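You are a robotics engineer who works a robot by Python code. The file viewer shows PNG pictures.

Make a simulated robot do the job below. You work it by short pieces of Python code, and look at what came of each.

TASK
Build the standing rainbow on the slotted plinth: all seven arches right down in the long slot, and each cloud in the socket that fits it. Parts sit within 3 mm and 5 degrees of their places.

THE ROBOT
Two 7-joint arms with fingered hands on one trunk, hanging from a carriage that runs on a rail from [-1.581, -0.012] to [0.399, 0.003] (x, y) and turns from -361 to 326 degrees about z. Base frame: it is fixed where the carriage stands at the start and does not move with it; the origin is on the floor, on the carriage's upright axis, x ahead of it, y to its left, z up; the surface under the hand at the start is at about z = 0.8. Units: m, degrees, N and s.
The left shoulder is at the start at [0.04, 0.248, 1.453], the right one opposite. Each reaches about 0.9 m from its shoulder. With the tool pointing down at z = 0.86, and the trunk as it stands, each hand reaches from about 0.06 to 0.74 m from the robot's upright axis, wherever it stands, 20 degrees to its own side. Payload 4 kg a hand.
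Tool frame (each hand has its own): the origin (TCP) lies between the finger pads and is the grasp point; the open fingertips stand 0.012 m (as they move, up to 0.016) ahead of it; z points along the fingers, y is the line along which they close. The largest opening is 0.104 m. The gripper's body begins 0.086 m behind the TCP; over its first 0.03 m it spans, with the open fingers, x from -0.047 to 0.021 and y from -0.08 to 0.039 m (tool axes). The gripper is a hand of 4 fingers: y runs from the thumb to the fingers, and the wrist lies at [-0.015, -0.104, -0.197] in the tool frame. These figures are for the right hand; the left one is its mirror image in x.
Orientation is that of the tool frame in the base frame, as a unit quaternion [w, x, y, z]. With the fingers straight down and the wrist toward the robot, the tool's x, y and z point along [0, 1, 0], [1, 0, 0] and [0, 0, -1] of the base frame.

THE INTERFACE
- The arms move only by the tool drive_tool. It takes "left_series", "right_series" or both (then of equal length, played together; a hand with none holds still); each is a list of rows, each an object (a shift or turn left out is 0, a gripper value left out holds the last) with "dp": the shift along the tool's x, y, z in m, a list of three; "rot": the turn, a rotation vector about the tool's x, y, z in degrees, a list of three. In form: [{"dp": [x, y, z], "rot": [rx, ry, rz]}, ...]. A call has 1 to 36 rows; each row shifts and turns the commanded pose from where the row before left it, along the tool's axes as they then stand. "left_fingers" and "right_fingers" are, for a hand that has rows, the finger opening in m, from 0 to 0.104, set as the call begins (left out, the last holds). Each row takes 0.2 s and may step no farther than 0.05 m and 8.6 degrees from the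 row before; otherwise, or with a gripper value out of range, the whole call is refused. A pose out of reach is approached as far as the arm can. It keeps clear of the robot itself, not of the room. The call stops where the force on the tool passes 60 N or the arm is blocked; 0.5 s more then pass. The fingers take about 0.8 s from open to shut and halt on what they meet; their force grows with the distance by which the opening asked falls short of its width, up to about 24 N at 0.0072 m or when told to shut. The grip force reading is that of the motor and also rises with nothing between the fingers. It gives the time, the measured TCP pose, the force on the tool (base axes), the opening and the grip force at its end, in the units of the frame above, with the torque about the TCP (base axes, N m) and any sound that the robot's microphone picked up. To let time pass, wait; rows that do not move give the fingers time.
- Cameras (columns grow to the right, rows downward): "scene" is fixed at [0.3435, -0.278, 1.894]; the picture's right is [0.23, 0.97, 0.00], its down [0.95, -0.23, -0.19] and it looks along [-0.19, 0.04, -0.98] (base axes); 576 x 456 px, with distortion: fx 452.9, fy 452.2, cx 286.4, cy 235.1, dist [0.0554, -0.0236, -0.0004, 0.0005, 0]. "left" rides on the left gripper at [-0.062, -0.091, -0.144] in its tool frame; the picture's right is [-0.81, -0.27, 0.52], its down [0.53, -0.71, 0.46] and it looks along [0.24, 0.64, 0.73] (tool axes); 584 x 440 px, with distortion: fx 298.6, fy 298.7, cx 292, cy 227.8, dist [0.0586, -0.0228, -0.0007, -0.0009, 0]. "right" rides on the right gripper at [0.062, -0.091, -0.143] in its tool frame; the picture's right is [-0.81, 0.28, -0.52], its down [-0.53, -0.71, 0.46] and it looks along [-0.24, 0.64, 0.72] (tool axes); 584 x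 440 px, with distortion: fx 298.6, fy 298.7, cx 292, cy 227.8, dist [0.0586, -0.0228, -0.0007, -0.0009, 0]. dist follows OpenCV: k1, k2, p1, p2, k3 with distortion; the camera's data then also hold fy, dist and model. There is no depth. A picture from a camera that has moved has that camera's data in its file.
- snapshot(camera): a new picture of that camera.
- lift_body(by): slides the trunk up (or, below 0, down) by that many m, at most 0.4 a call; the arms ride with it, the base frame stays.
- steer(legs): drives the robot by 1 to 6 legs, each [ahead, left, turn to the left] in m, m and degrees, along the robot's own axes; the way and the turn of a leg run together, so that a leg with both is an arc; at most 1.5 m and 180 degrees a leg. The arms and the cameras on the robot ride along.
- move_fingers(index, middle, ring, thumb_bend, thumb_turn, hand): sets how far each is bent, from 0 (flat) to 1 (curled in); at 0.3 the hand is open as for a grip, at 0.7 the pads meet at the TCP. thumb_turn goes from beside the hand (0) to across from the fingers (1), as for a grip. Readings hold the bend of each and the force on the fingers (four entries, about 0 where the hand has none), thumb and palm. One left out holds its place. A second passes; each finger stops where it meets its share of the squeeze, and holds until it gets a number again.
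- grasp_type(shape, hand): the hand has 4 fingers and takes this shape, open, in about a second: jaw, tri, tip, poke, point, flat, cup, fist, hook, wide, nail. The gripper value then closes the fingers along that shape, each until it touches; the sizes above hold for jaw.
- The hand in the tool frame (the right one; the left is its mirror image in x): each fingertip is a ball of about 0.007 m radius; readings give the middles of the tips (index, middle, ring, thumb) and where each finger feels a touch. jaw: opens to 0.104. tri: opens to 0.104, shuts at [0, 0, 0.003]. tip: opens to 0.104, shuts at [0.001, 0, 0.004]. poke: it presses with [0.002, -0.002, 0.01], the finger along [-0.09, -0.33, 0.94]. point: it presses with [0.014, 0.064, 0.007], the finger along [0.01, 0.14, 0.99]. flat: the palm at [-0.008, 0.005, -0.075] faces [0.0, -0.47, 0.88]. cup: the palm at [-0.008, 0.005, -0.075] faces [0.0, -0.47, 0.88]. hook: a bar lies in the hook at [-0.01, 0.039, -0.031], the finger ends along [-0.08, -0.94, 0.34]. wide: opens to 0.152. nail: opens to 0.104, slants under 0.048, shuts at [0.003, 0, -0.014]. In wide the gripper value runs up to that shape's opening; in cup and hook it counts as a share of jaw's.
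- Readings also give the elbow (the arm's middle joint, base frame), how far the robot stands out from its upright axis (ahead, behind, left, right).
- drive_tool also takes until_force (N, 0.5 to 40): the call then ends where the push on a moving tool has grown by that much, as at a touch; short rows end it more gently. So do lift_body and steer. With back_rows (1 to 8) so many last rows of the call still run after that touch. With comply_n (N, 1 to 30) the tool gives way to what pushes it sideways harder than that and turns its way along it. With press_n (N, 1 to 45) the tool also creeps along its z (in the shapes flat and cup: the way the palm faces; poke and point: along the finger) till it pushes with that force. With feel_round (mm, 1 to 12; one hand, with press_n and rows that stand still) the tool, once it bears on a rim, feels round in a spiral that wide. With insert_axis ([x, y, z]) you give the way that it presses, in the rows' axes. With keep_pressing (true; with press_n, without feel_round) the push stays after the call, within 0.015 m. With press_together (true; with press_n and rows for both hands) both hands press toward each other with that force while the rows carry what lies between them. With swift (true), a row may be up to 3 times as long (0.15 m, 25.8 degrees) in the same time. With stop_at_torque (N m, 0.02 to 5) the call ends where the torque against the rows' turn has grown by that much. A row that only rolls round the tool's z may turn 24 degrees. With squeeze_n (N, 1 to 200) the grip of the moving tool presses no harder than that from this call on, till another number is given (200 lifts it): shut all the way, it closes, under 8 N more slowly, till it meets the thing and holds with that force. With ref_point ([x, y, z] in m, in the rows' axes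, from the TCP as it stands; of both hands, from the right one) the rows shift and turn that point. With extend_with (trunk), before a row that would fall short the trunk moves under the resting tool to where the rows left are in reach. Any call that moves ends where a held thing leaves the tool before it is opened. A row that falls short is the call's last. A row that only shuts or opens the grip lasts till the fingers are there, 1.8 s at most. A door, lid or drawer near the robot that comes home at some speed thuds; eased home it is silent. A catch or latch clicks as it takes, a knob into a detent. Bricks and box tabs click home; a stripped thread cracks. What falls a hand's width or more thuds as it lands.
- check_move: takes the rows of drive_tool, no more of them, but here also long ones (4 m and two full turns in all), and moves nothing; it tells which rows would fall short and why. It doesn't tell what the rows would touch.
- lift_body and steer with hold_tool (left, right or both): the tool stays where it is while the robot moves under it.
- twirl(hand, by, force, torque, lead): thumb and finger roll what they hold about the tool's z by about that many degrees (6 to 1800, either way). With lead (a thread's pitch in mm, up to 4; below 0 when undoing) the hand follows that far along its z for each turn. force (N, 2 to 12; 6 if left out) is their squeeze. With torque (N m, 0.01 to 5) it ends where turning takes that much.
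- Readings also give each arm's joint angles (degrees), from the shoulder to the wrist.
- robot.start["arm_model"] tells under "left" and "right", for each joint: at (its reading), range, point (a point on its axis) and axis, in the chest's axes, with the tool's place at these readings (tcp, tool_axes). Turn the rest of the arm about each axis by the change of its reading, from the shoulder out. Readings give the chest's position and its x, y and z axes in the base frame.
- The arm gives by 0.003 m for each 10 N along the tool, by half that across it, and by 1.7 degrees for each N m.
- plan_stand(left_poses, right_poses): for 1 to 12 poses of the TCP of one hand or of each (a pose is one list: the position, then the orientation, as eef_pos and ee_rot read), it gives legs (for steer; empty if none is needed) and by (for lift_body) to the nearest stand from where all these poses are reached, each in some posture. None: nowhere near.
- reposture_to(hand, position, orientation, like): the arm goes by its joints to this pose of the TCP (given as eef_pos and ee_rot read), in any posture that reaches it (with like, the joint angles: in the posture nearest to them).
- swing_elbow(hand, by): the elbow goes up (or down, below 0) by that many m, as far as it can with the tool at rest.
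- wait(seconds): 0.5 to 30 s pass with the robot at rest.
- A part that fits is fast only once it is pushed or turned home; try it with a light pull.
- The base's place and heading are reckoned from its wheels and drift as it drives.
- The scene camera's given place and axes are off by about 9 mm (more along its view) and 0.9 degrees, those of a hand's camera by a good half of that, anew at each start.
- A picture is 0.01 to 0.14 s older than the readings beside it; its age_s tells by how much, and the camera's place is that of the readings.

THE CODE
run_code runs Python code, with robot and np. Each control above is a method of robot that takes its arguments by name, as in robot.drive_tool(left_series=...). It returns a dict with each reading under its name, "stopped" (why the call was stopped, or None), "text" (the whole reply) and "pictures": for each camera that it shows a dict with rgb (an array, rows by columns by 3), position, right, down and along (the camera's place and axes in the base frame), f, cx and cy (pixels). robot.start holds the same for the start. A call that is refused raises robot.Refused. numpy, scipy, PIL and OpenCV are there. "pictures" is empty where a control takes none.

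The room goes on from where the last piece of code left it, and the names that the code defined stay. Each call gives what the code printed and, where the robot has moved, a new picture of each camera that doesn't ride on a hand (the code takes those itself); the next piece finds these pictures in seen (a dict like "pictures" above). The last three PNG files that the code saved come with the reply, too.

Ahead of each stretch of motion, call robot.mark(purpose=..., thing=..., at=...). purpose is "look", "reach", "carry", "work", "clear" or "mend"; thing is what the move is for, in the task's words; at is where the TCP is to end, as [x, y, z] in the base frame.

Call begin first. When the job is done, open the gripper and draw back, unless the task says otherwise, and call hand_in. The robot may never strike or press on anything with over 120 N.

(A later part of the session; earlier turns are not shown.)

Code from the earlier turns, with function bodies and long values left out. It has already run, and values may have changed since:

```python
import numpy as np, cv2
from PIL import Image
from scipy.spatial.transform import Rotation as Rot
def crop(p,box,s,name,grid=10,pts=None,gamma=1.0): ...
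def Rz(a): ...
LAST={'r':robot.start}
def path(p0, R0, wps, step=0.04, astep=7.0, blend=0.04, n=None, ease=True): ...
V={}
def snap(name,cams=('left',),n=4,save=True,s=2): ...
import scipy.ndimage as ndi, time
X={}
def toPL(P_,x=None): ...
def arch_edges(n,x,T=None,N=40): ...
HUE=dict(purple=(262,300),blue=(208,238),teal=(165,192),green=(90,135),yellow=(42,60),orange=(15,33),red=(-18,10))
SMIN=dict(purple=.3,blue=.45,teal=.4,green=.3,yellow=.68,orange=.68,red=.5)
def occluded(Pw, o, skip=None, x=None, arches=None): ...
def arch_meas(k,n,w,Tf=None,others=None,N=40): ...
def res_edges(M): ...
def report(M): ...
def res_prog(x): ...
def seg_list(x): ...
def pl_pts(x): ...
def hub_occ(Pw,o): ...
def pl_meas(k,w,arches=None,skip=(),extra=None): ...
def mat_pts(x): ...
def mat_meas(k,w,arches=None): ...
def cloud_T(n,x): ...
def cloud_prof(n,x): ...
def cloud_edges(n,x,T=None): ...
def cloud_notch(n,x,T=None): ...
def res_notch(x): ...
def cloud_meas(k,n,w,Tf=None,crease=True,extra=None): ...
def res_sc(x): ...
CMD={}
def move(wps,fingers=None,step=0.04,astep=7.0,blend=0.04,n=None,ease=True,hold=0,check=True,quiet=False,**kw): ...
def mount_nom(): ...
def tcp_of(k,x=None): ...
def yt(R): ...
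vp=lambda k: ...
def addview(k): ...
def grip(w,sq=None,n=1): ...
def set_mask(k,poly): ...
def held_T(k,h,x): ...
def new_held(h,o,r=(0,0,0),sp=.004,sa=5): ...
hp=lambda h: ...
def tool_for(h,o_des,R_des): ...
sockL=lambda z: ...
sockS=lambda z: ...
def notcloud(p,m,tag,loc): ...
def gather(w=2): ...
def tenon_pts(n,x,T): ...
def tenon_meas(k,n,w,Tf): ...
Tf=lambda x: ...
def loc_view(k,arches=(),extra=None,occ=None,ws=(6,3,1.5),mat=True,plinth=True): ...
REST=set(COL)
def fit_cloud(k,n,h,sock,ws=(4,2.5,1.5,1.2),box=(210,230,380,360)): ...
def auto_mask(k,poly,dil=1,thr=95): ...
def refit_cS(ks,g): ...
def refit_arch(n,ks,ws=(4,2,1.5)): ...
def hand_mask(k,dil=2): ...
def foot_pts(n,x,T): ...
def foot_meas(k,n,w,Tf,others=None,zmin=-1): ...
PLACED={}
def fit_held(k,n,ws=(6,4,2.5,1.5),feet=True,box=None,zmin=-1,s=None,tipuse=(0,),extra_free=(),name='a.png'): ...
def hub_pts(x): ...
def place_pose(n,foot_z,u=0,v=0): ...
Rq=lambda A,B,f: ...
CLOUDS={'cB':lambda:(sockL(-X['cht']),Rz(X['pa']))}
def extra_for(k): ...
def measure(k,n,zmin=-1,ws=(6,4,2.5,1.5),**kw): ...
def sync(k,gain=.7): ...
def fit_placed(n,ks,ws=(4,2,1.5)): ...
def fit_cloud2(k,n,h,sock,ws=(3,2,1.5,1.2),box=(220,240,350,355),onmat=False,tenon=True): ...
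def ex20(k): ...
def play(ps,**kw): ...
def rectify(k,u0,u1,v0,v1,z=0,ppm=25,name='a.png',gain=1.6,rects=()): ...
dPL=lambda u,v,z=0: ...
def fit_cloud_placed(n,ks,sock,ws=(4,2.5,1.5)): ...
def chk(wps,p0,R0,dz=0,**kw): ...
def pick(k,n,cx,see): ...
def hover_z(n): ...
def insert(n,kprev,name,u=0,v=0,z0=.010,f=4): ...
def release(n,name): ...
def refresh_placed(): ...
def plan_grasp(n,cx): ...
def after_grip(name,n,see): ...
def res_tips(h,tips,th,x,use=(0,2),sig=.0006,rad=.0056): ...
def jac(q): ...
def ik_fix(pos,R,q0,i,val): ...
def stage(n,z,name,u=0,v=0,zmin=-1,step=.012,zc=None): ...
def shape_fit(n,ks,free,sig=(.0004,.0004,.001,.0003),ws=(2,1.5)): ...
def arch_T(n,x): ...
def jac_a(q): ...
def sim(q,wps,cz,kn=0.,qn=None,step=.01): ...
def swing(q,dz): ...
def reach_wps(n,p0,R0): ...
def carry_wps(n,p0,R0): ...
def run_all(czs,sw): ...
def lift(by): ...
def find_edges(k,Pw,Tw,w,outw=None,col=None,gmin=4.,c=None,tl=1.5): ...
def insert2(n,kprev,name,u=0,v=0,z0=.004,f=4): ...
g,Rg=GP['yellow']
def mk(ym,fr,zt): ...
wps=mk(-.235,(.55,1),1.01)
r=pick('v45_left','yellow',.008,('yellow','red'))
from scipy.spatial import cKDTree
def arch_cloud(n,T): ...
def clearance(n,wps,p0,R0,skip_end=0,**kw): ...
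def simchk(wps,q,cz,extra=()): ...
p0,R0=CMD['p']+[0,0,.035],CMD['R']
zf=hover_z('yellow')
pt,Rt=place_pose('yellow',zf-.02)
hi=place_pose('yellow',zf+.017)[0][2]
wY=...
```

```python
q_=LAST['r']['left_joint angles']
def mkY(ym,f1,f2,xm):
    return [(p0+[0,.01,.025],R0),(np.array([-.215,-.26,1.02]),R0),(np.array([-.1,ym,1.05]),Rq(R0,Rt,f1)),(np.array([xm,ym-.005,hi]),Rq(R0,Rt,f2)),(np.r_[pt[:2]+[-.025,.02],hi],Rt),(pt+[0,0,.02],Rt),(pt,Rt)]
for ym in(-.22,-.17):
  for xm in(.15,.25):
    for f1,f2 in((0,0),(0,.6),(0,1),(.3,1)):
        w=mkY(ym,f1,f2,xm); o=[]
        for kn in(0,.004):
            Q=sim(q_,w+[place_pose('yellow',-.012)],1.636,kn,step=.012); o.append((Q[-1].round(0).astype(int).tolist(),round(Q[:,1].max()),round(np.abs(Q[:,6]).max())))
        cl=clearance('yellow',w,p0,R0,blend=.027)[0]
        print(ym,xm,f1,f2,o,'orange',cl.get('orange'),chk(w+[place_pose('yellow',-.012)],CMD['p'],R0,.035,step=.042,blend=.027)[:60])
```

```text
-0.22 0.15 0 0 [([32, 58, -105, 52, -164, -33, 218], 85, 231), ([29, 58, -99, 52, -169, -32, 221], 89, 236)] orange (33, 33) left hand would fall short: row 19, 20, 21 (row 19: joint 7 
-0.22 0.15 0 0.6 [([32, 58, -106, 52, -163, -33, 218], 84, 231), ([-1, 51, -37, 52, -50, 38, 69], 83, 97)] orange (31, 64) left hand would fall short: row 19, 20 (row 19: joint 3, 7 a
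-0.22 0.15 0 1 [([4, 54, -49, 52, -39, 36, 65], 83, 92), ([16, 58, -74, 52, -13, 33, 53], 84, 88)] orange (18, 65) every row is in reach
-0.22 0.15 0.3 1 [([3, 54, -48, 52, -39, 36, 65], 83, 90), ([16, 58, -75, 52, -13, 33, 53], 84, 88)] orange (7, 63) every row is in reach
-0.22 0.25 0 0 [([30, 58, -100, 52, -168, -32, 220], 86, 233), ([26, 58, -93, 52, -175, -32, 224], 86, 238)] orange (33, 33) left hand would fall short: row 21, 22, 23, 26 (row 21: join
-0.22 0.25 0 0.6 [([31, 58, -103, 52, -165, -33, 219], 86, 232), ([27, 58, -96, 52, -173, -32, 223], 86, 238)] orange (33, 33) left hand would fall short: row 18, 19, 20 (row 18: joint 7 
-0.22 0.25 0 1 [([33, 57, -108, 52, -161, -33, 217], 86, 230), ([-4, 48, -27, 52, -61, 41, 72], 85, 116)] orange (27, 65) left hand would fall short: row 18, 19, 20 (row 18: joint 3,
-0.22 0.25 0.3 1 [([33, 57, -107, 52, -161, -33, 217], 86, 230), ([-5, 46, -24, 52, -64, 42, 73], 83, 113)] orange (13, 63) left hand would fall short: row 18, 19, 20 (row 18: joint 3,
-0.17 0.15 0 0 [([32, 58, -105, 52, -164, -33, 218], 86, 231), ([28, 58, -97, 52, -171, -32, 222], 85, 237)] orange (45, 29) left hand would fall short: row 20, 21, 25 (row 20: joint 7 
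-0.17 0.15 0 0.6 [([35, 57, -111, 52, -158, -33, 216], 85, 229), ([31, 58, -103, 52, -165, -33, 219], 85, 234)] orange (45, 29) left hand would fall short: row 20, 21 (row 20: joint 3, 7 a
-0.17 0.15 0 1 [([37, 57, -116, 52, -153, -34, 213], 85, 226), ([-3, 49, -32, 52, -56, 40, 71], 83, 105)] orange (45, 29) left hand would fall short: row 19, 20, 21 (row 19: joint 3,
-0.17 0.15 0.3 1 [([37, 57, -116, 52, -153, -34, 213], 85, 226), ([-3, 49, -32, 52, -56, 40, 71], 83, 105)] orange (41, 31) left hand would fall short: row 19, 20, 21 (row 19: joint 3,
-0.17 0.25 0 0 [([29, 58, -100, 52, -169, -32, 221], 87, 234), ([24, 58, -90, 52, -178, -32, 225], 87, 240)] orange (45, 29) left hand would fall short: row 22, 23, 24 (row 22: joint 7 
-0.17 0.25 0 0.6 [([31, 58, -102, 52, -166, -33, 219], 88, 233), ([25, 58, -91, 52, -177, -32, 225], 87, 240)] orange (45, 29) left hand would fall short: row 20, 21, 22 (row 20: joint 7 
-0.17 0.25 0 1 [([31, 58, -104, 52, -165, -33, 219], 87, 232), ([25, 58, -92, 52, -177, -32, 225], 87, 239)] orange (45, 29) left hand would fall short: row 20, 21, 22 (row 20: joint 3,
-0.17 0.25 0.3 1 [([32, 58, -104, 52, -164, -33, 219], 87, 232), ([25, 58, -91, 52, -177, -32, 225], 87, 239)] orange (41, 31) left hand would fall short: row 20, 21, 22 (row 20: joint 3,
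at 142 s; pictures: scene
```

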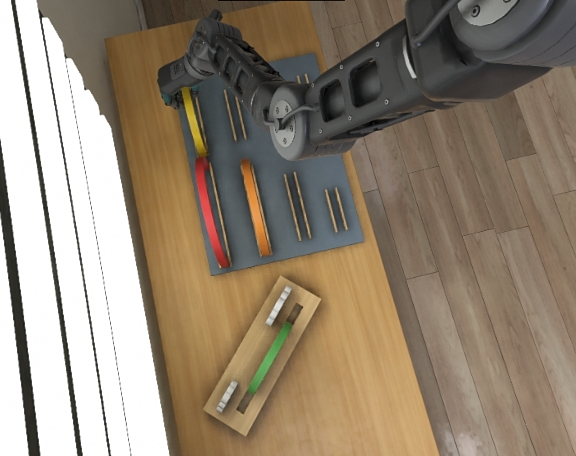

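```python
def mkY2(ym,f1,f2,zt):
    return [(p0+[0,.005,.04],R0),(np.array([-.2,(ym-.387)/2+.01,zt-.012]),Rq(R0,Rt,f1*.3)),(np.array([-.08,ym,zt]),Rq(R0,Rt,f1)),(np.array([.15,ym,zt]),Rq(R0,Rt,f2)),(np.r_[pt[:2]+[-.035,.01],hi+.003],Rt),(pt+[0,0,.02],Rt),(pt,Rt)]
for ym,zt in((-.25,1.10),(-.29,1.10),(-.33,1.11)):
    for f1,f2 in((0,.5),(.15,.8),(.3,1)):
        w=mkY2(ym,f1,f2,zt); o=[]
        for kn in(0,.004):
            Q=sim(q_,w+[place_pose('yellow',-.012)],1.636,kn,step=.012); o.append((Q[-1].round(0).astype(int).tolist(),round(Q[:,1].max()),round(Q[:,0].min()),round(np.abs(Q[:,6]).max())))
        cl=clearance('yellow',w,p0,R0,blend=.035)[0]
        print(ym,zt,f1,f2,o,'orange',cl.get('orange'),'red',cl.get('red'),cl.get('greenP'),chk(w+[place_pose('yellow',-.012)],CMD['p'],R0,.035,step=.042,blend=.035)[:60])
```

```text
-0.25 1.1 0 0.5 [([1, 52, -42, 52, -46, 37, 67], 85, -14, 99), ([14, 57, -70, 52, -18, 33, 55], 84, 4, 88)] orange (34, 54) red (22, 0) (23, 132) every row is in reach
-0.25 1.1 0.15 0.8 [([19, 58, -80, 52, -8, 32, 50], 84, 19, 88), ([30, 58, -100, 52, 12, 33, 40], 84, 9, 88)] orange (30, 53) red (22, 0) (23, 132) every row is in reach
-0.25 1.1 0.3 1 [([34, 57, -109, 52, 21, 33, 36], 84, 21, 88), ([41, 56, -122, 52, 33, 35, 30], 84, 11, 88)] orange (29, 54) red (22, 0) (23, 132) every row is in reach
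-0.29 1.1 0 0.5 [([20, 58, -82, 52, -5, 32, 49], 84, 19, 88), ([30, 58, -101, 52, 13, 33, 40], 84, 8, 88)] orange (29, 47) red (22, 0) (23, 127) every row is in reach
-0.29 1.1 0.15 0.8 [([36, 57, -112, 52, 24, 33, 35], 83, 21, 88), ([41, 55, -124, 52, 35, 35, 30], 83, 13, 88)] orange (29, 49) red (22, 0) (23, 127) every row is in reach
-0.29 1.1 0.3 1 [([44, 54, -129, 52, 39, 36, 28], 81, 23, 88), ([47, 52, -138, 52, 48, 38, 24], 81, 15, 88)] orange (31, 48) red (22, 0) (23, 127) every row is in reach
-0.33 1.11 0 0.5 [([37, 57, -116, 52, 27, 34, 33], 83, 22, 88), ([43, 55, -127, 52, 38, 36, 28], 83, 11, 88)] orange (38, 77) red (22, 0) (23, 127) every row is in reach
-0.33 1.11 0.15 0.8 [([46, 53, -135, 52, 46, 37, 25], 81, 24, 88), ([49, 51, -144, 52, 54, 39, 22], 81, 16, 88)] orange (39, 76) red (22, 0) (23, 127) every row is in reach
-0.33 1.11 0.3 1 [([50, 50, -146, 52, 57, 40, 21], 79, 25, 88), ([11, 56, -64, 52, 157, -33, -122], 83, 11, 122)] orange (39, 75) red (22, 0) (23, 127) every row is in reach
at 142 s; pictures: scene
```

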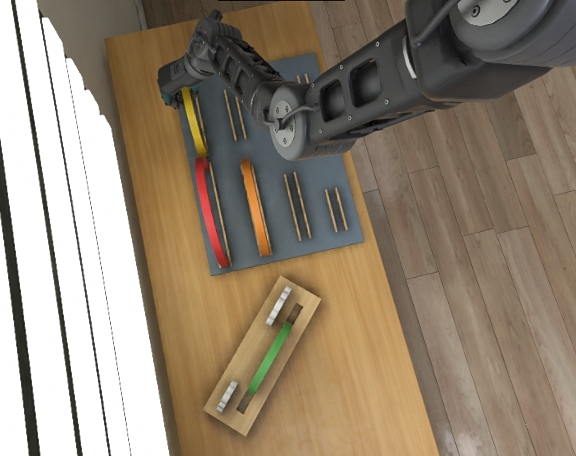

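```python
robot.mark(purpose='carry',thing='yellow arch',at=place_pose('yellow',-.012)[0].tolist())
lift(.035)
p0,R0=CMD['p'],CMD['R']
r=move(mkY2(-.265,.05,.6,1.102),step=.04,blend=.035,hold=1)
if r:
    snap('v47'); addview('v47_left'); T=measure('v47_left','yellow')
```

```text
t 143.4 stop None pos [-0.225  -0.3863  0.962 ] yaw -96.65 tilt [0.01 0.11] F [0.3, 0.0, -0.9] M [0.01, 0.02, 0.0] w 0.0101 g 12.0
   q [25.2, -6.3, -86.0, 50.8, -14.7, -54.1, 89.6] elbow [0.0797, -0.1821, 1.3475] ff [7.1, 4.1, 1.9, 0.0, 13.3, 0.1] chest [-0.0966, 0.0001, 1.635]
t 148.4 stop None pos [ 0.3849 -0.3265  1.0308] yaw -139.80 tilt [ 1.5  -0.32] F [0.5, -0.5, -1.0] M [-0.01, 0.0, -0.04] w 0.0089 g 12.0
   q [6.6, 73.6, -61.9, 76.9, -25.7, 26.1, 67.6] elbow [0.4542, -0.0794, 1.5235] ff [6.6, 3.8, 2.4, 0.1, 13.1, 0.0] chest [-0.0967, 0.0, 1.6387]
   rows 23 err mm [-1.9  1.8 -2. ] ["left joints allow a turn about the tool's z of: [240.0, -290.0]"]
   v47_left orange 37 mean -0.13 med|.| 0.20
   v47_left red 71 mean -0.12 med|.| 0.20
   v47_left plinth 132 mean 0.01 med|.| 0.07
   v47_left mat 31 mean 0.16 med|.| 0.16
tcp [ 0.3844 -0.3263  1.0299] [-139.89    1.57   -0.29] read [0.3849, -0.3265, 1.0308]
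   v47_left yellow 78 mean 0.07 med|.| 0.16
   v47_left yellow feet 34 mean -0.13 med|.| 0.13
hyellow_x=0.0088±0.0001; hyellow_y=-0.0035±0.0001; hyellow_z=0.0935±0.0002; hyellow_rx=-0.9015±0.1091; hyellow_ry=0.8270±0.2031; hyellow_rz=-8.0284±0.0542
tips resid mm [0.201  0.41   0.6002]
feet in plinth frame mm [[-95.22, 0.44, 76.18], [93.05, -3.48, 78.46]] centre u -1.09 euler [ 0.6383 -0.6945  1.1928]
at 148 s; pictures: scene, v47_left.png, a.png
```

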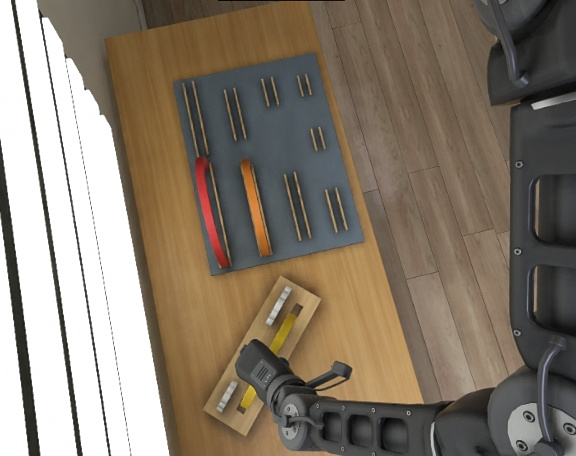

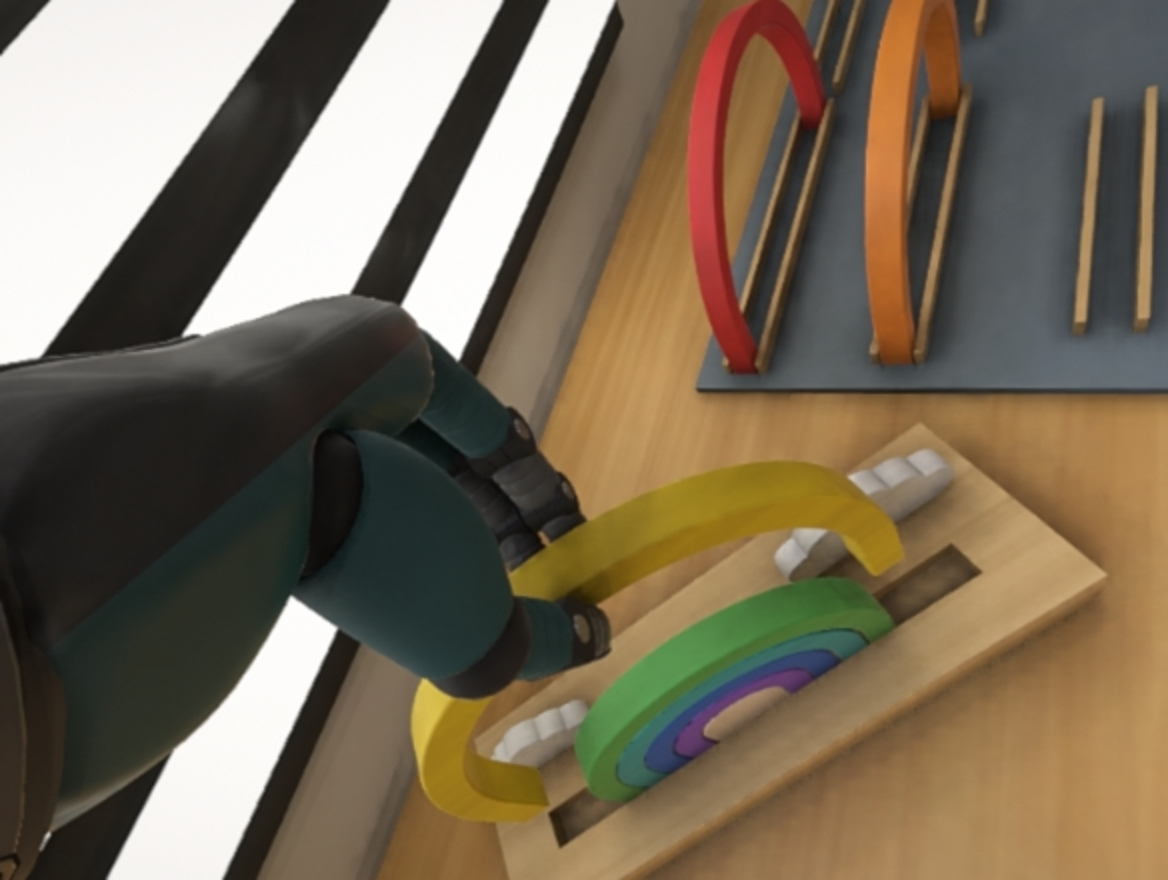

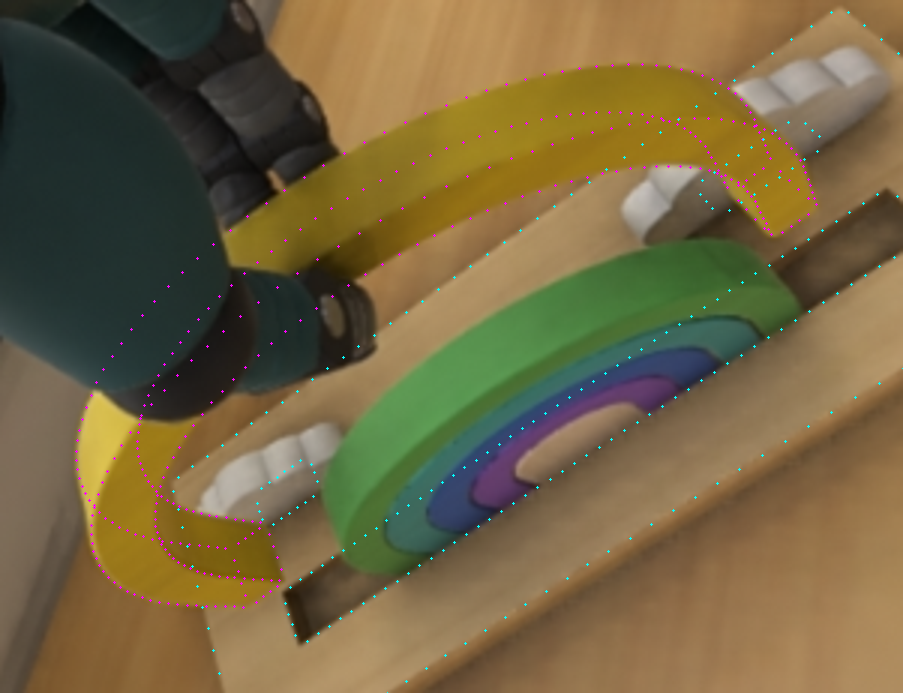

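```python
HUE['yellow']=(39,66)
T=fit_held('v47_left','yellow',ws=(2,1.5))
fit_placed('green',['v47_left','v45_scene'])
sync('v47_left',.75)
T=stage('yellow',.024,'v48',u=0)
```

```text
v47_left yellow 86 mean 0.01 med|.| 0.14
   v47_left yellow feet 37 mean -0.11 med|.| 0.14
hyellow_x=0.0088±0.0001; hyellow_y=-0.0035±0.0001; hyellow_z=0.0935±0.0002; hyellow_rx=-0.8902±0.0960; hyellow_ry=0.8588±0.1928; hyellow_rz=-8.0440±0.0542
tips resid mm [0.1915 0.4027 0.5948]
feet in plinth frame mm [[-95.24, 0.45, 76.08], [93.02, -3.52, 78.47]] centre u -1.11 euler [ 0.6473 -0.7273  1.2077]
   v47_left green 130 mean 0.01 med|.| 0.09
   v45_scene green 128 mean -0.19 med|.| 0.15
qgreen_u=0.0002±0.0001; qgreen_v=0.0000±0.0002; qgreen_z=0.0168±0.0003; qgreen_rx=-0.0637±0.1679; qgreen_ry=-0.0085±1.9999; qgreen_rz=-0.2611±0.0748
sync mm [-1.9253  1.5575 -2.4177]
t 151.1 stop None pos [ 0.388  -0.33    0.9755] yaw -140.83 tilt [ 0.38 -0.81] F [-0.1, -0.7, -0.7] M [0.0, -0.03, -0.01] w 0.0087 g 12.3
   q [8.2, 62.2, -60.8, 60.2, -26.2, 33.4, 61.7] elbow [0.4275, -0.0896, 1.4689] ff [6.5, 3.8, 2.3, 0.1, 12.6, 0.0] chest [-0.0968, 0.0, 1.6387]
   rows 7 err mm [ 1.7 -2.  -1.3] ["left joints allow a turn about the tool's z of: [240.0, -260.0]"]
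   v48_left orange 17 mean -0.33 med|.| 0.29
   v48_left red 43 mean -0.08 med|.| 0.15
   v48_left plinth 102 mean 0.00 med|.| 0.08
   v48_left mat 30 mean 0.05 med|.| 0.16
tcp [ 0.3881 -0.3293  0.9759] [-140.86    0.43   -0.93] read [0.388, -0.33, 0.9755]
   v48_left yellow 90 mean -0.03 med|.| 0.24
   v48_left yellow feet 23 mean -0.11 med|.| 0.11
hyellow_x=0.0082±0.0001; hyellow_y=-0.0040±0.0001; hyellow_z=0.0936±0.0002; hyellow_rx=-0.4536±0.1007; hyellow_ry=0.6672±0.3084; hyellow_rz=-6.7053±0.0562
tips resid mm [0.9156 0.9342 1.7538]
feet in plinth frame mm [[-92.71, -2.0, 23.49], [95.57, 1.57, 22.72]] centre u 1.43 euler [ 0.04    0.2331 -1.0868]
at 151 s; pictures: scene, a.png
```

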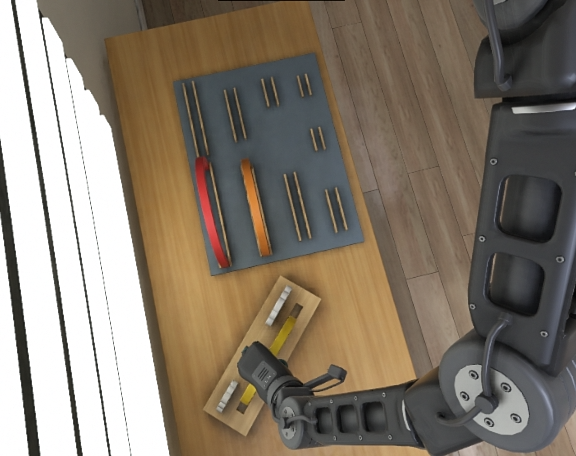

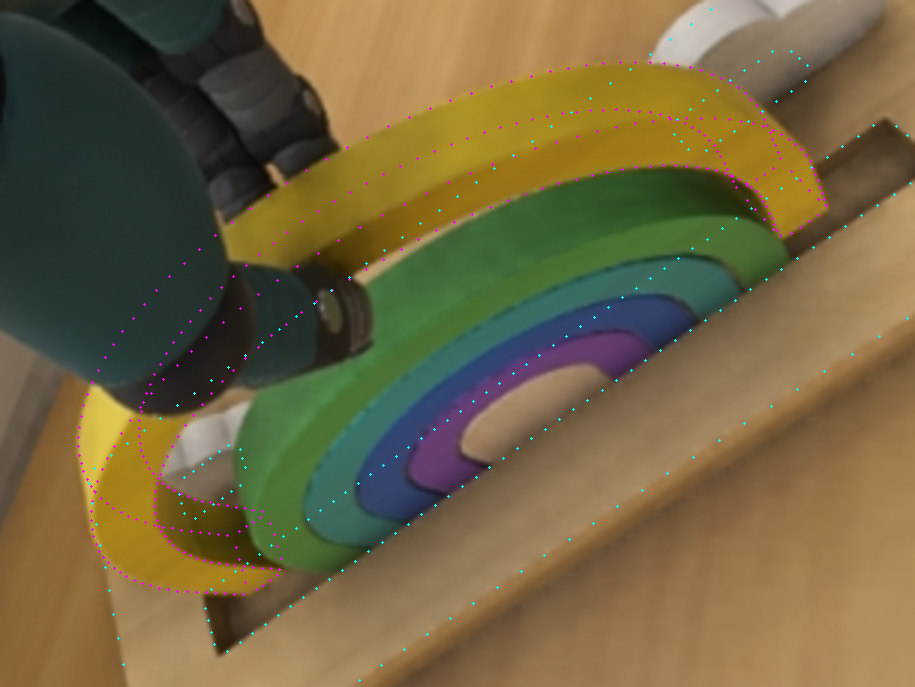

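```python
sync('v48_left',.9)
T=stage('yellow',.005,'v49',u=.0001,step=.005)
```

```text
sync mm [ 1.3383 -0.8344 -0.5247]
t 152.8 stop None pos [ 0.3865 -0.327   0.9584] yaw -139.95 tilt [ 0.63 -0.55] F [0.9, -0.2, -1.3] M [0.0, 0.01, -0.01] w 0.0084 g 12.0
   q [8.0, 59.0, -60.4, 56.3, -25.9, 33.4, 59.9] elbow [0.4114, -0.0914, 1.4538] ff [6.8, 3.8, 2.0, 0.0, 12.4, 0.0] chest [-0.0968, 0.0, 1.6387]
   rows 6 err mm [-0.1  1.3  0.6] ["left joints allow a turn about the tool's z of: [250.0, -260.0]"]
   v49_left orange 17 mean -0.30 med|.| 0.33
   v49_left red 33 mean -0.09 med|.| 0.14
   v49_left plinth 106 mean -0.00 med|.| 0.06
   v49_left mat 29 mean 0.03 med|.| 0.11
tcp [ 0.387  -0.327   0.9587] [-140.07    0.58   -0.44] read [0.3865, -0.327, 0.9584]
   v49_left yellow 86 mean -0.03 med|.| 0.14
   v49_left yellow feet 20 mean -0.02 med|.| 0.09
hyellow_x=0.0079±0.0001; hyellow_y=-0.0036±0.0001; hyellow_z=0.0936±0.0002; hyellow_rx=-0.6533±0.0975; hyellow_ry=0.0361±0.3163; hyellow_rz=-6.1243±0.0603
tips resid mm [0.3713 0.3057 1.0468]
feet in plinth frame mm [[-94.66, -2.47, 6.53], [93.63, 0.41, 5.31]] centre u -0.51 euler [-0.0264  0.3692 -0.8739]
at 153 s; pictures: scene, a.png
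```

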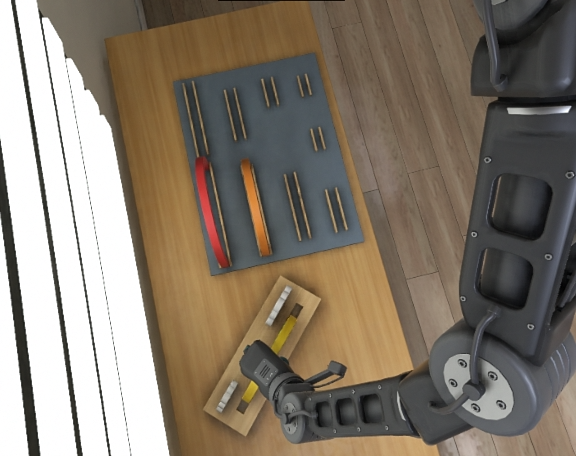

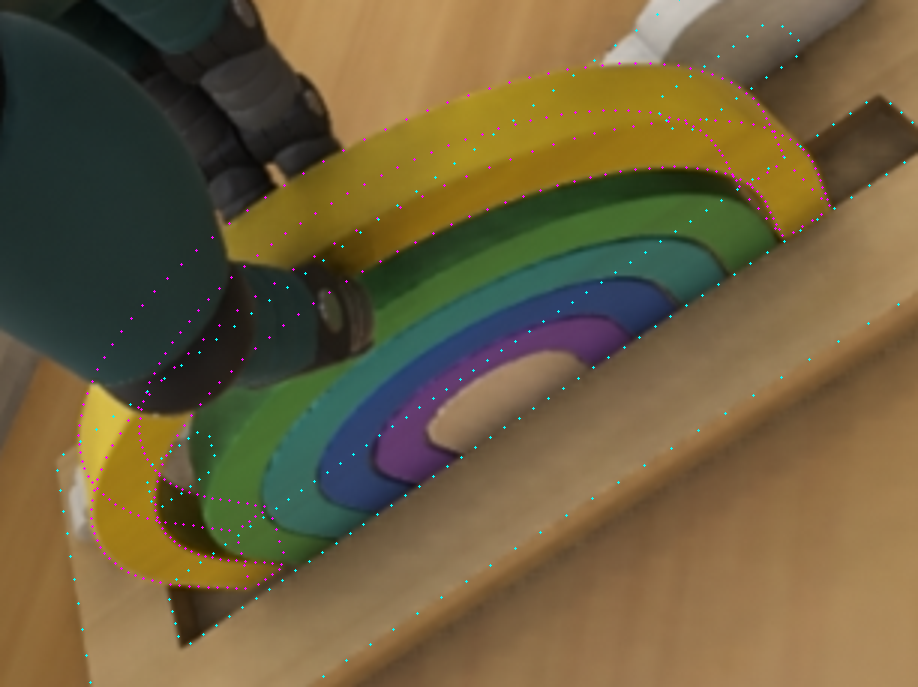

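```python
sync('v49_left',1.0)
pt,Rt=place_pose('yellow',.0035,u=.0002)
r=move([(pt,Rt)],n=3,ease=False,until_force=4)
snap('v50',save=False); addview('v50_left'); T=measure('v50_left','yellow',ws=(3,2,1.5))
```

```text
sync mm [0.4063 0.9673 0.735 ]
t 153.6 stop None pos [ 0.3866 -0.3294  0.9566] yaw -139.03 tilt [ 0.68 -0.44] F [0.1, 0.3, -0.1] M [0.0, 0.03, 0.01] w 0.0076 g 11.8
   q [8.0, 58.7, -60.2, 55.9, -25.5, 32.9, 60.2] elbow [0.412, -0.0924, 1.451] ff [7.0, 3.7, 1.9, 0.1, 12.6, 0.1] chest [-0.0968, 0.0, 1.6387]
   rows 3 err mm [ 0.4 -1.5  0.4] ["left joints allow a turn about the tool's z of: [250.0, -260.0]"]
   v50_left orange 13 mean -0.29 med|.| 0.29
   v50_left red 31 mean -0.09 med|.| 0.09
   v50_left plinth 107 mean -0.00 med|.| 0.06
   v50_left mat 29 mean 0.13 med|.| 0.18
tcp [ 0.3868 -0.3287  0.9569] [-139.14    0.71   -0.51] read [0.3866, -0.3294, 0.9566]
   v50_left yellow 79 mean -0.04 med|.| 0.13
   v50_left yellow feet 17 mean 0.00 med|.| 0.09
hyellow_x=0.0076±0.0001; hyellow_y=-0.0023±0.0001; hyellow_z=0.0937±0.0002; hyellow_rx=-1.4802±0.1027; hyellow_ry=0.2090±0.3657; hyellow_rz=-4.8968±0.0621
tips resid mm [-0.2779  0.2592  0.8443]
feet in plinth frame mm [[-94.2, -0.46, 4.55], [94.07, 3.4, 3.57]] centre u -0.07 euler [-0.7322  0.2994 -1.1745]
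at 154 s; pictures: scene, a.png
```

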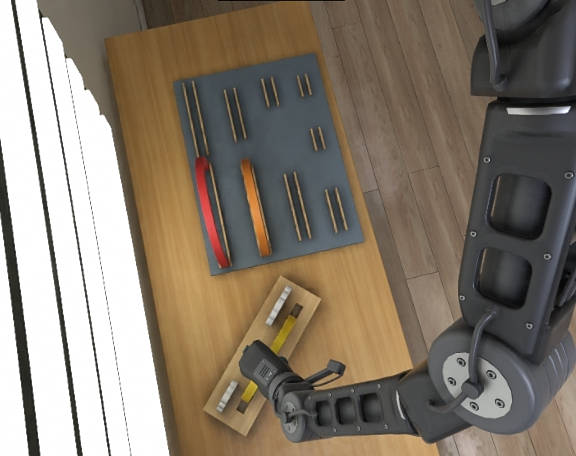

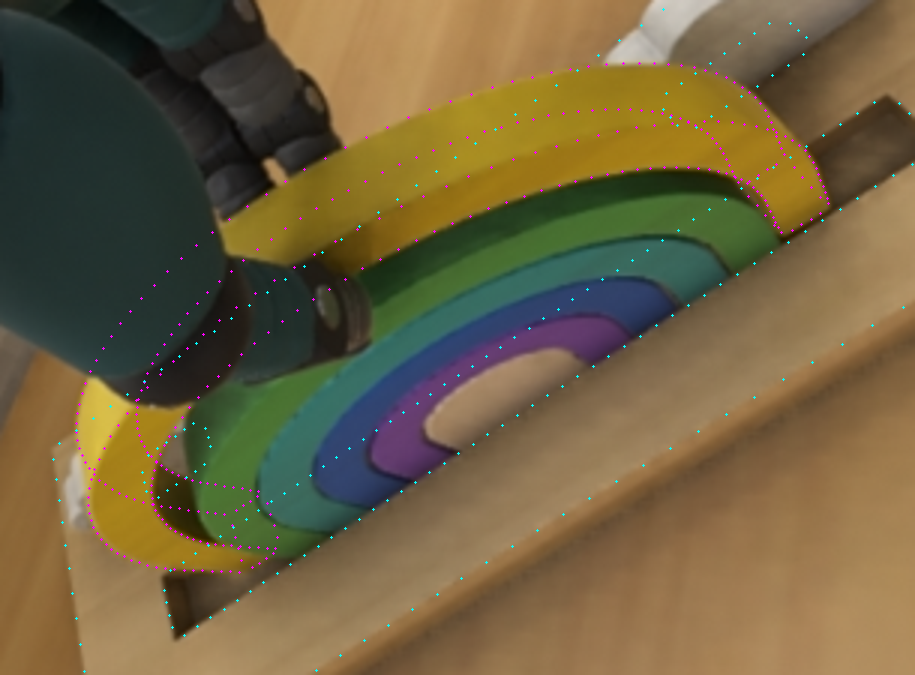

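```python
ims=[]
for k in('v46_left','v47_left','v48_left','v49_left','v50_left'):
    rd=V[k]['rd']; print(k,rd['time_s'],rd['left_fingertips'],rd['left_bend'],rd['left_finger forces'],rd['left_gripper_width'],V[k]['age_s']); print('    touch',rd.get('left_touch'))
    a=V[k]['rgb'][195:360,200:320]; ims.append((255*(a/255.)**.6).astype(np.uint8))
im=Image.fromarray(np.concatenate(ims,1)); im.resize((im.width*3,im.height*3),Image.BICUBIC).save('a.png')
old=V['v50_left']['f32']; snap('v50b',save=False); print('still moving?',np.abs(ndi.gaussian_filter((old-V['v50b_left']['f32']).mean(2),1)).max())
```

```text
v46_left 142.3 [[-0.0049, 0.0101, 0.0041], [0.0108, 0.0094, 0.0039], [0.0283, 0.0059, 0.0018], [-0.0002, -0.0185, 0.0028]] [0.68, 0.69, 0.7, 0.62, 1.0] [6.1, 3.5, 3.2, 0.0, 12.5, 0.0] 0.0106 0.038
    touch [[-0.0062, 0.0058, 0.0031], [0.0104, 0.0033, 0.0038], [0.0272, 0.0016, 0.0007], [-0.0002, -0.0136, 0.0027]]
v47_left 148.4 [[-0.0054, 0.01, 0.0038], [0.0111, 0.0081, 0.004], [0.0282, 0.006, -0.0004], [0.0002, -0.019, 0.0029]] [0.68, 0.69, 0.7, 0.62, 1.0] [6.6, 3.8, 2.4, 0.1, 13.1, 0.0] 0.0089 0.041
    touch [[-0.0064, 0.0061, 0.0043], [0.0101, 0.0034, 0.004], [0.027, 0.0012, 0.0006], [0.0009, -0.0145, 0.0027]]
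v48_left 151.1 [[-0.0054, 0.01, 0.0038], [0.0111, 0.0081, 0.004], [0.0275, 0.0078, 0.0013], [0.0006, -0.0178, 0.0028]] [0.68, 0.69, 0.7, 0.62, 1.0] [6.5, 3.8, 2.3, 0.1, 12.6, 0.0] 0.0087 0.021
    touch [[-0.0064, 0.0061, 0.0041], [0.0098, 0.0044, 0.0048], [0.0256, 0.0017, 0.0008], [0.0016, -0.0124, 0.0026]]
v49_left 152.8 [[-0.0054, 0.01, 0.0038], [0.0111, 0.0081, 0.004], [0.0275, 0.0078, 0.0013], [0.0006, -0.0189, 0.0028]] [0.68, 0.69, 0.7, 0.62, 1.0] [6.8, 3.8, 2.0, 0.0, 12.4, 0.0] 0.0084 0.023
    touch [[-0.0069, 0.006, 0.0041], [0.0105, 0.0037, 0.0045], [0.027, 0.0026, 0.0015], [0.0008, -0.0141, 0.0031]]
v50_left 153.6 [[-0.0073, 0.0086, 0.0041], [0.0111, 0.0081, 0.004], [0.0275, 0.0078, 0.0013], [-0.0008, -0.0191, 0.0035]] [0.68, 0.69, 0.7, 0.63, 1.0] [7.0, 3.7, 1.9, 0.1, 12.6, 0.1] 0.0076 0.04
    touch [[-0.0074, 0.0051, 0.0038], [0.0103, 0.0042, 0.004], [0.0269, 0.0021, 0.0007], [0.0012, -0.0145, 0.0032]]
still moving? 6.5840373
at 154 s; pictures: a.png
```

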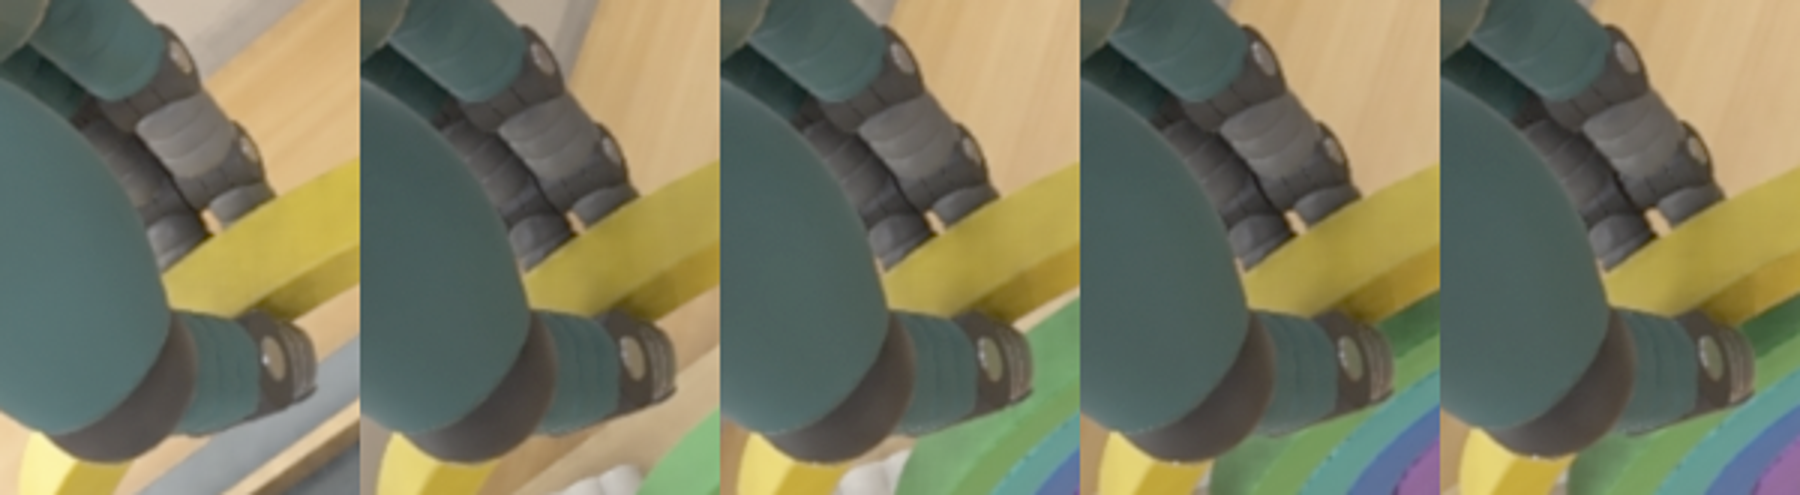

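```python
addview('v50b_left'); T=measure('v50b_left','yellow',ws=(3,2,1.5))
old=V['v50b_left']['f32']; snap('v50c',save=False); d=np.abs(ndi.gaussian_filter((old-V['v50c_left']['f32']).mean(2),1)); print('change',d.max(),np.unravel_index(d.argmax(),d.shape))
print(V['v50_left']['position'],V['v50b_left']['position'],V['v50c_left']['position'])
```

```text
v50b_left orange 15 mean -0.30 med|.| 0.32
   v50b_left red 31 mean -0.09 med|.| 0.10
   v50b_left plinth 107 mean -0.00 med|.| 0.06
   v50b_left mat 29 mean 0.13 med|.| 0.18
tcp [ 0.3868 -0.3287  0.9569] [-139.14    0.72   -0.51] read [0.3866, -0.3294, 0.9566]
   v50b_left yellow 79 mean -0.04 med|.| 0.13
   v50b_left yellow feet 17 mean -0.00 med|.| 0.08
hyellow_x=0.0076±0.0001; hyellow_y=-0.0023±0.0001; hyellow_z=0.0937±0.0002; hyellow_rx=-1.4802±0.1026; hyellow_ry=0.2465±0.3647; hyellow_rz=-4.8989±0.0620
tips resid mm [-0.2722  0.2651  0.8505]
feet in plinth frame mm [[-94.18, -0.46, 4.5], [94.1, 3.39, 3.63]] centre u -0.04 euler [-0.7328  0.2636 -1.1724]
change 3.8856297 (np.int64(202), np.int64(440))
[ 0.4145 -0.2251  1.1024] [ 0.4145 -0.2251  1.1024] [ 0.4145 -0.2251  1.1024]
at 154 s; pictures: a.png
```

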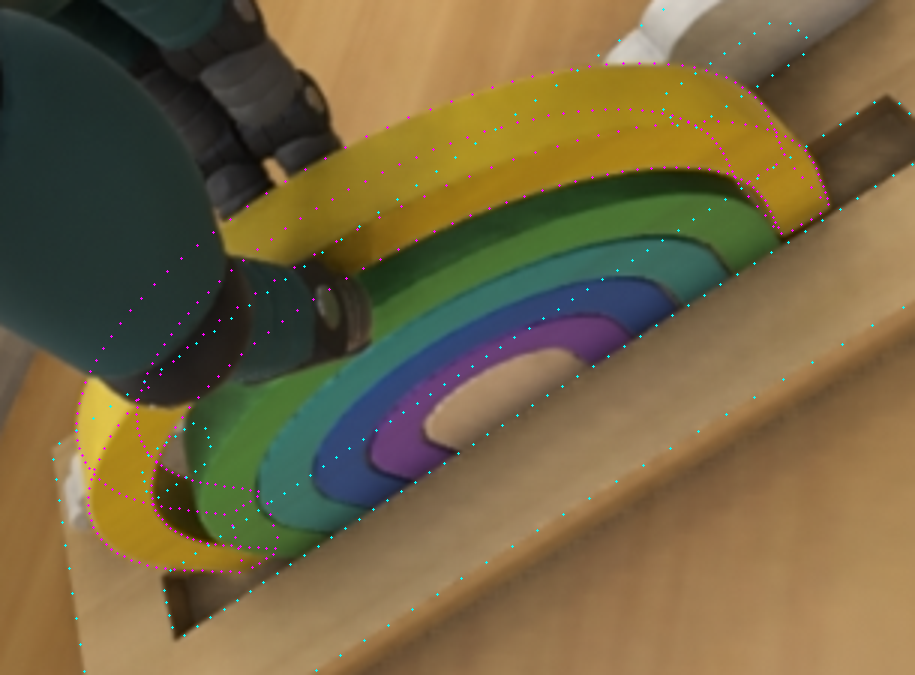

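```python
T=insert2('yellow','v50b_left','v51',u=.0001,v=0,z0=.003,f=3)
```

```text
sync mm [ 0.5841 -0.3918  0.6231]
t 155.3 stop stopped in row 6 (left hand): the force on the tool changed by as much as was asked; the commanded pose now lies on the row's line, as far along as the tool got pos [ 0.3857 -0.3293  0.951 ] yaw -138.05 tilt [ 0.87 -0.01] F [-0.1, -0.3, -0.1] M [0.0, 0.02, -0.03] w 0.0083 g 11.8
   q [7.7, 58.0, -60.0, 55.5, -25.2, 31.8, 60.2] elbow [0.4101, -0.0934, 1.4498] ff [7.5, 3.7, 1.4, 0.1, 12.7, 0.0] chest [-0.0968, 0.0, 1.6387]
[]
   v51_left orange 10 mean -0.25 med|.| 0.27
   v51_left red 28 mean -0.13 med|.| 0.17
   v51_left plinth 107 mean 0.00 med|.| 0.06
   v51_left mat 27 mean 0.00 med|.| 0.06
tcp [ 0.3857 -0.3285  0.9518] [-138.08    0.9    -0.08] read [0.3857, -0.3293, 0.951]
   v51_left yellow 80 mean 0.03 med|.| 0.11
   v51_left yellow feet 11 mean 0.01 med|.| 0.10
hyellow_x=0.0054±0.0001; hyellow_y=-0.0020±0.0002; hyellow_z=0.0936±0.0002; hyellow_rx=-1.7480±0.1612; hyellow_ry=-1.3821±0.8137; hyellow_rz=-6.3540±0.0714
tips resid mm [0.4673 0.7292 1.3582]
feet in plinth frame mm [[-97.24, 4.14, 1.45], [90.97, -0.26, -3.32]] centre u -3.13 euler [-0.7643  1.4537  1.3393]
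at 155 s; pictures: scene, a.png
```

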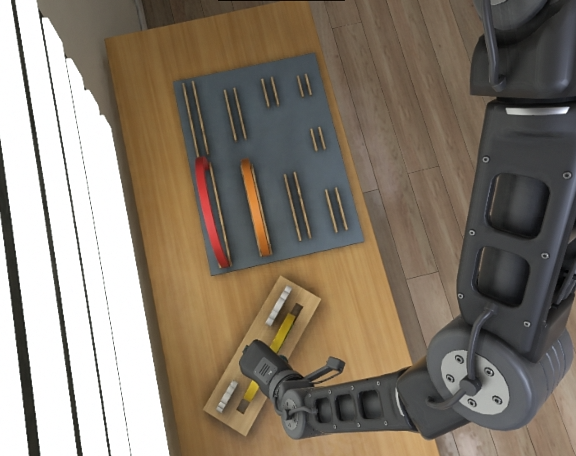

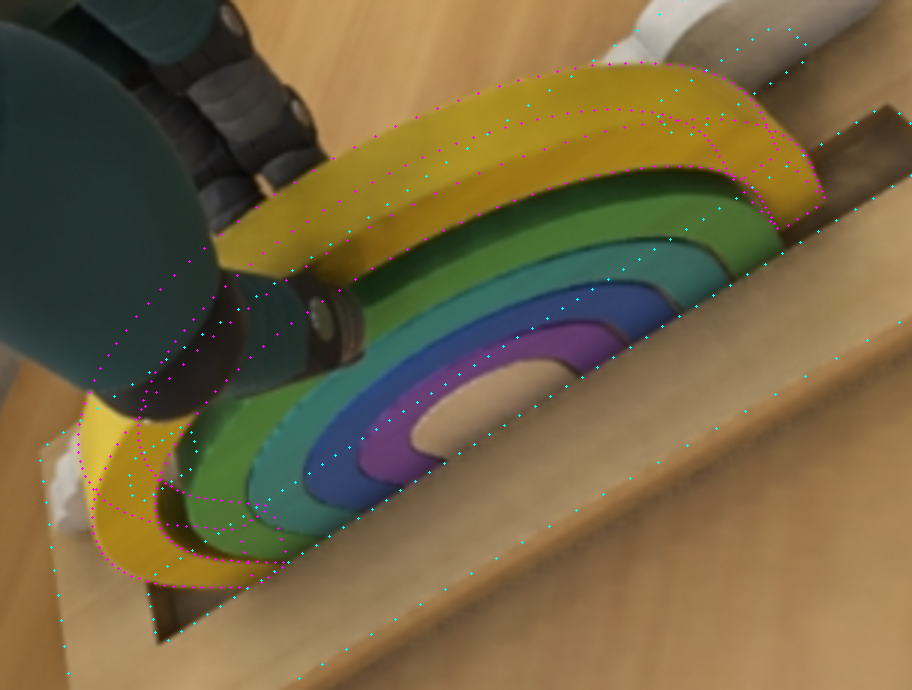

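```python
k='v51_left'
crop(V[k],(200,350,310,440),9,'a.png',gamma=.8)
crop(V[k],(405,235,485,315),12,'b.png',gamma=.8)
keepP=dict(PLACED); fit_placed('green',[k]); 
rd=V[k]['rd']; print(rd['left_fingertips'],rd.get('left_touch'))
```

```text
v51_left green 30 mean 0.00 med|.| 0.07
qgreen_u=-0.0006±0.0003; qgreen_v=0.0012±0.0006; qgreen_z=0.0134±0.0007; qgreen_rx=-0.2412±0.7364; qgreen_ry=-0.0085±1.9998; qgreen_rz=-0.2863±0.2536
[[-0.0052, 0.0094, 0.0042], [0.0111, 0.0081, 0.004], [0.0267, 0.0075, -0.0002], [-0.0005, -0.0184, 0.0033]] [[-0.0059, 0.0046, 0.0044], [0.011, 0.0027, 0.0047], [0.0276, 0.002, 0.0006], [0.0006, -0.0133, 0.0022]]
at 155 s; pictures: a.png, b.png
```

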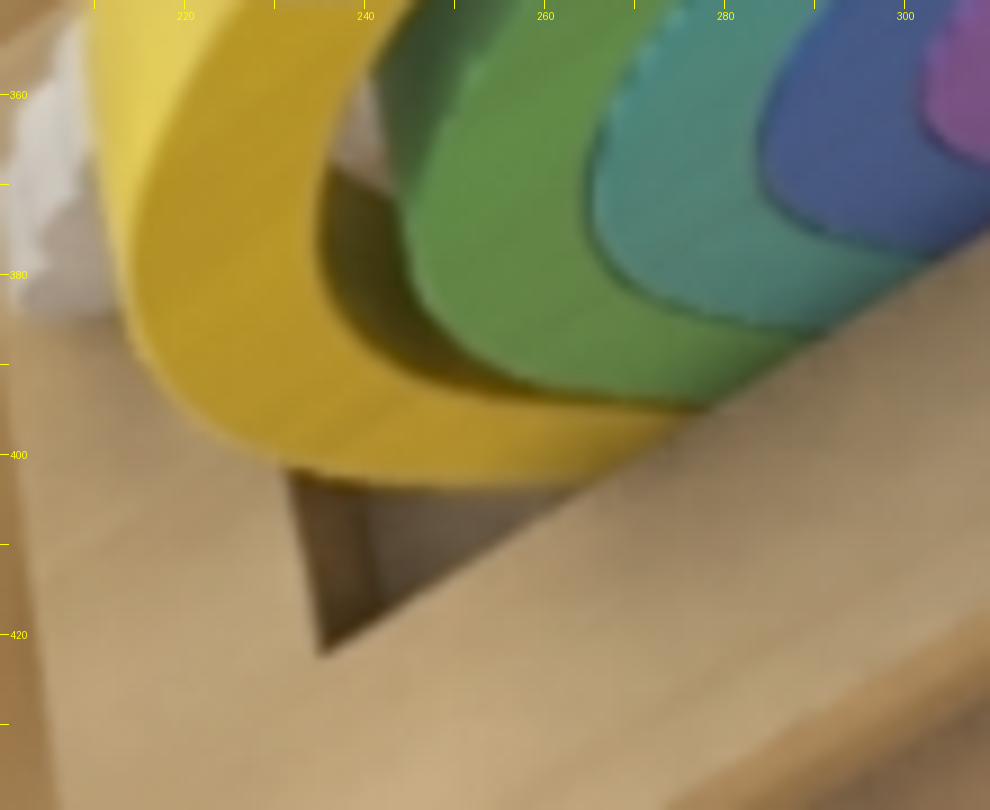

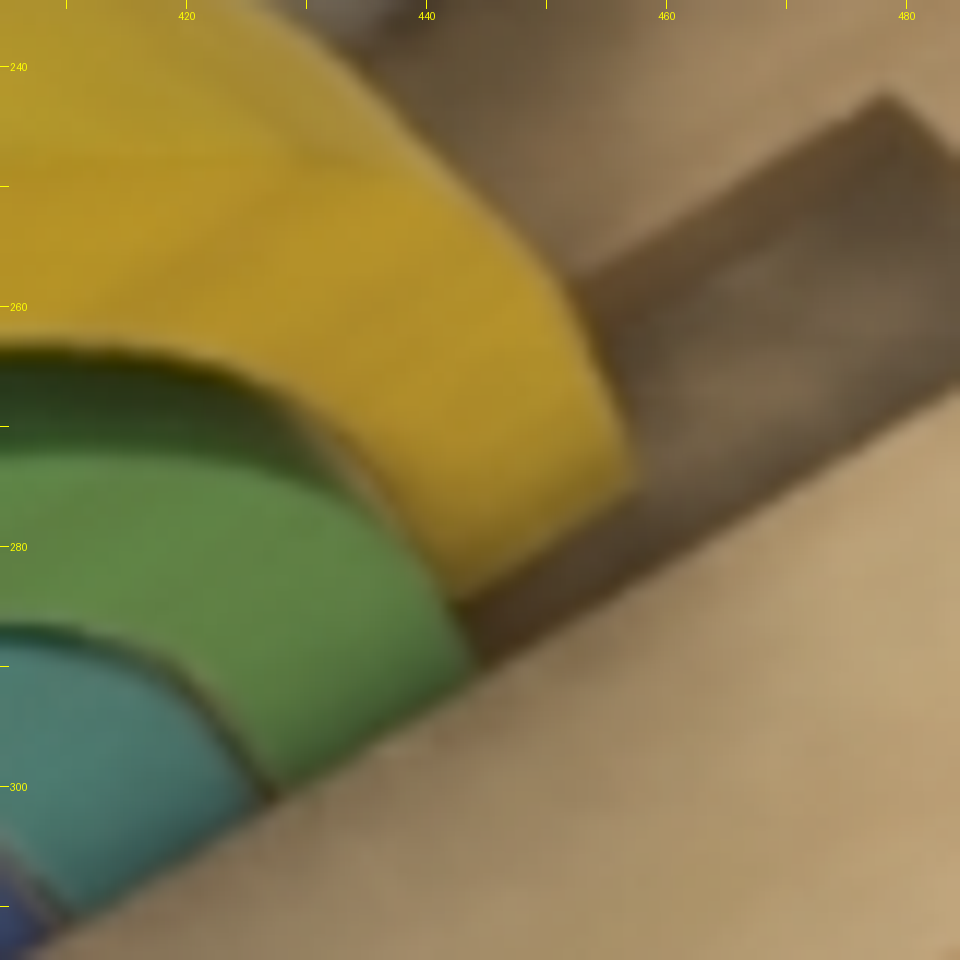

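```python
PLACED.update(keepP); X['qgreen_u']=.0002;X['qgreen_v']=0;X['qgreen_z']=.0164;X['qgreen_rx']=0
sync('v51_left',1.0)
T=held_T('v51_left','hyellow',X); piv=T[0]+T[1]@np.array([.094,0,-X['leg']]); other=T[0]+T[1]@np.array([-.094,0,-X['leg']])
p0,R0=CMD['p'],CMD['R']; ps=[]
for f in np.linspace(0,1,7)[1:]:
    Z=Rz(-1.6*f); d=dPL(.0018*min(1,2*f),0,-.0016*f)
    ps.append((piv+Z@(p0-piv)+d,Z@R0))
print('near foot ends at',toPL(piv+Z@(other-piv)+d)*1e3)
r=play(ps,until_force=5)
snap('v52',save=False); addview('v52_left'); T=measure('v52_left','yellow',ws=(4,3,2,1.5),zmin=X['pz']+.002)
crop(V['v52_left'],(405,235,485,315),10,'b.png',gamma=.8)
```

```text
sync mm [-0.0083  0.8478  0.7665]
near foot ends at [-95.3269  -1.1069  -0.1508]
t 156.6 stop None pos [ 0.3883 -0.3294  0.9493] yaw -139.29 tilt [ 1.14 -0.27] F [1.0, -0.7, -0.8] M [-0.01, 0.08, 0.03] w 0.0083 g 11.7
   q [8.4, 57.6, -60.5, 54.2, -26.1, 33.1, 59.9] elbow [0.4079, -0.0984, 1.4475] ff [8.0, 3.6, 1.2, 0.1, 12.6, 0.1] chest [-0.0967, 0.0, 1.6387]
[]
   v52_left orange 10 mean -0.19 med|.| 0.26
   v52_left red 28 mean -0.11 med|.| 0.13
   v52_left plinth 108 mean -0.00 med|.| 0.07
   v52_left mat 28 mean 0.07 med|.| 0.12
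tcp [ 0.3881 -0.3277  0.9505] [-139.32    1.23   -0.19] read [0.3883, -0.3294, 0.9493]
   v52_left yellow 78 mean -0.01 med|.| 0.11
   v52_left yellow feet 10 mean -0.01 med|.| 0.06
hyellow_x=0.0045±0.0001; hyellow_y=-0.0007±0.0002; hyellow_z=0.0935±0.0002; hyellow_rx=-2.5220±0.1724; hyellow_ry=-1.7479±0.8377; hyellow_rz=-6.9236±0.0707
tips resid mm [1.0232 0.7299 1.4657]
feet in plinth frame mm [[-97.38, 1.77, 1.09], [90.82, -0.45, -5.28]] centre u -3.28 euler [-1.1632  1.9393  0.6763]
at 157 s; pictures: scene, a.png, b.png
```

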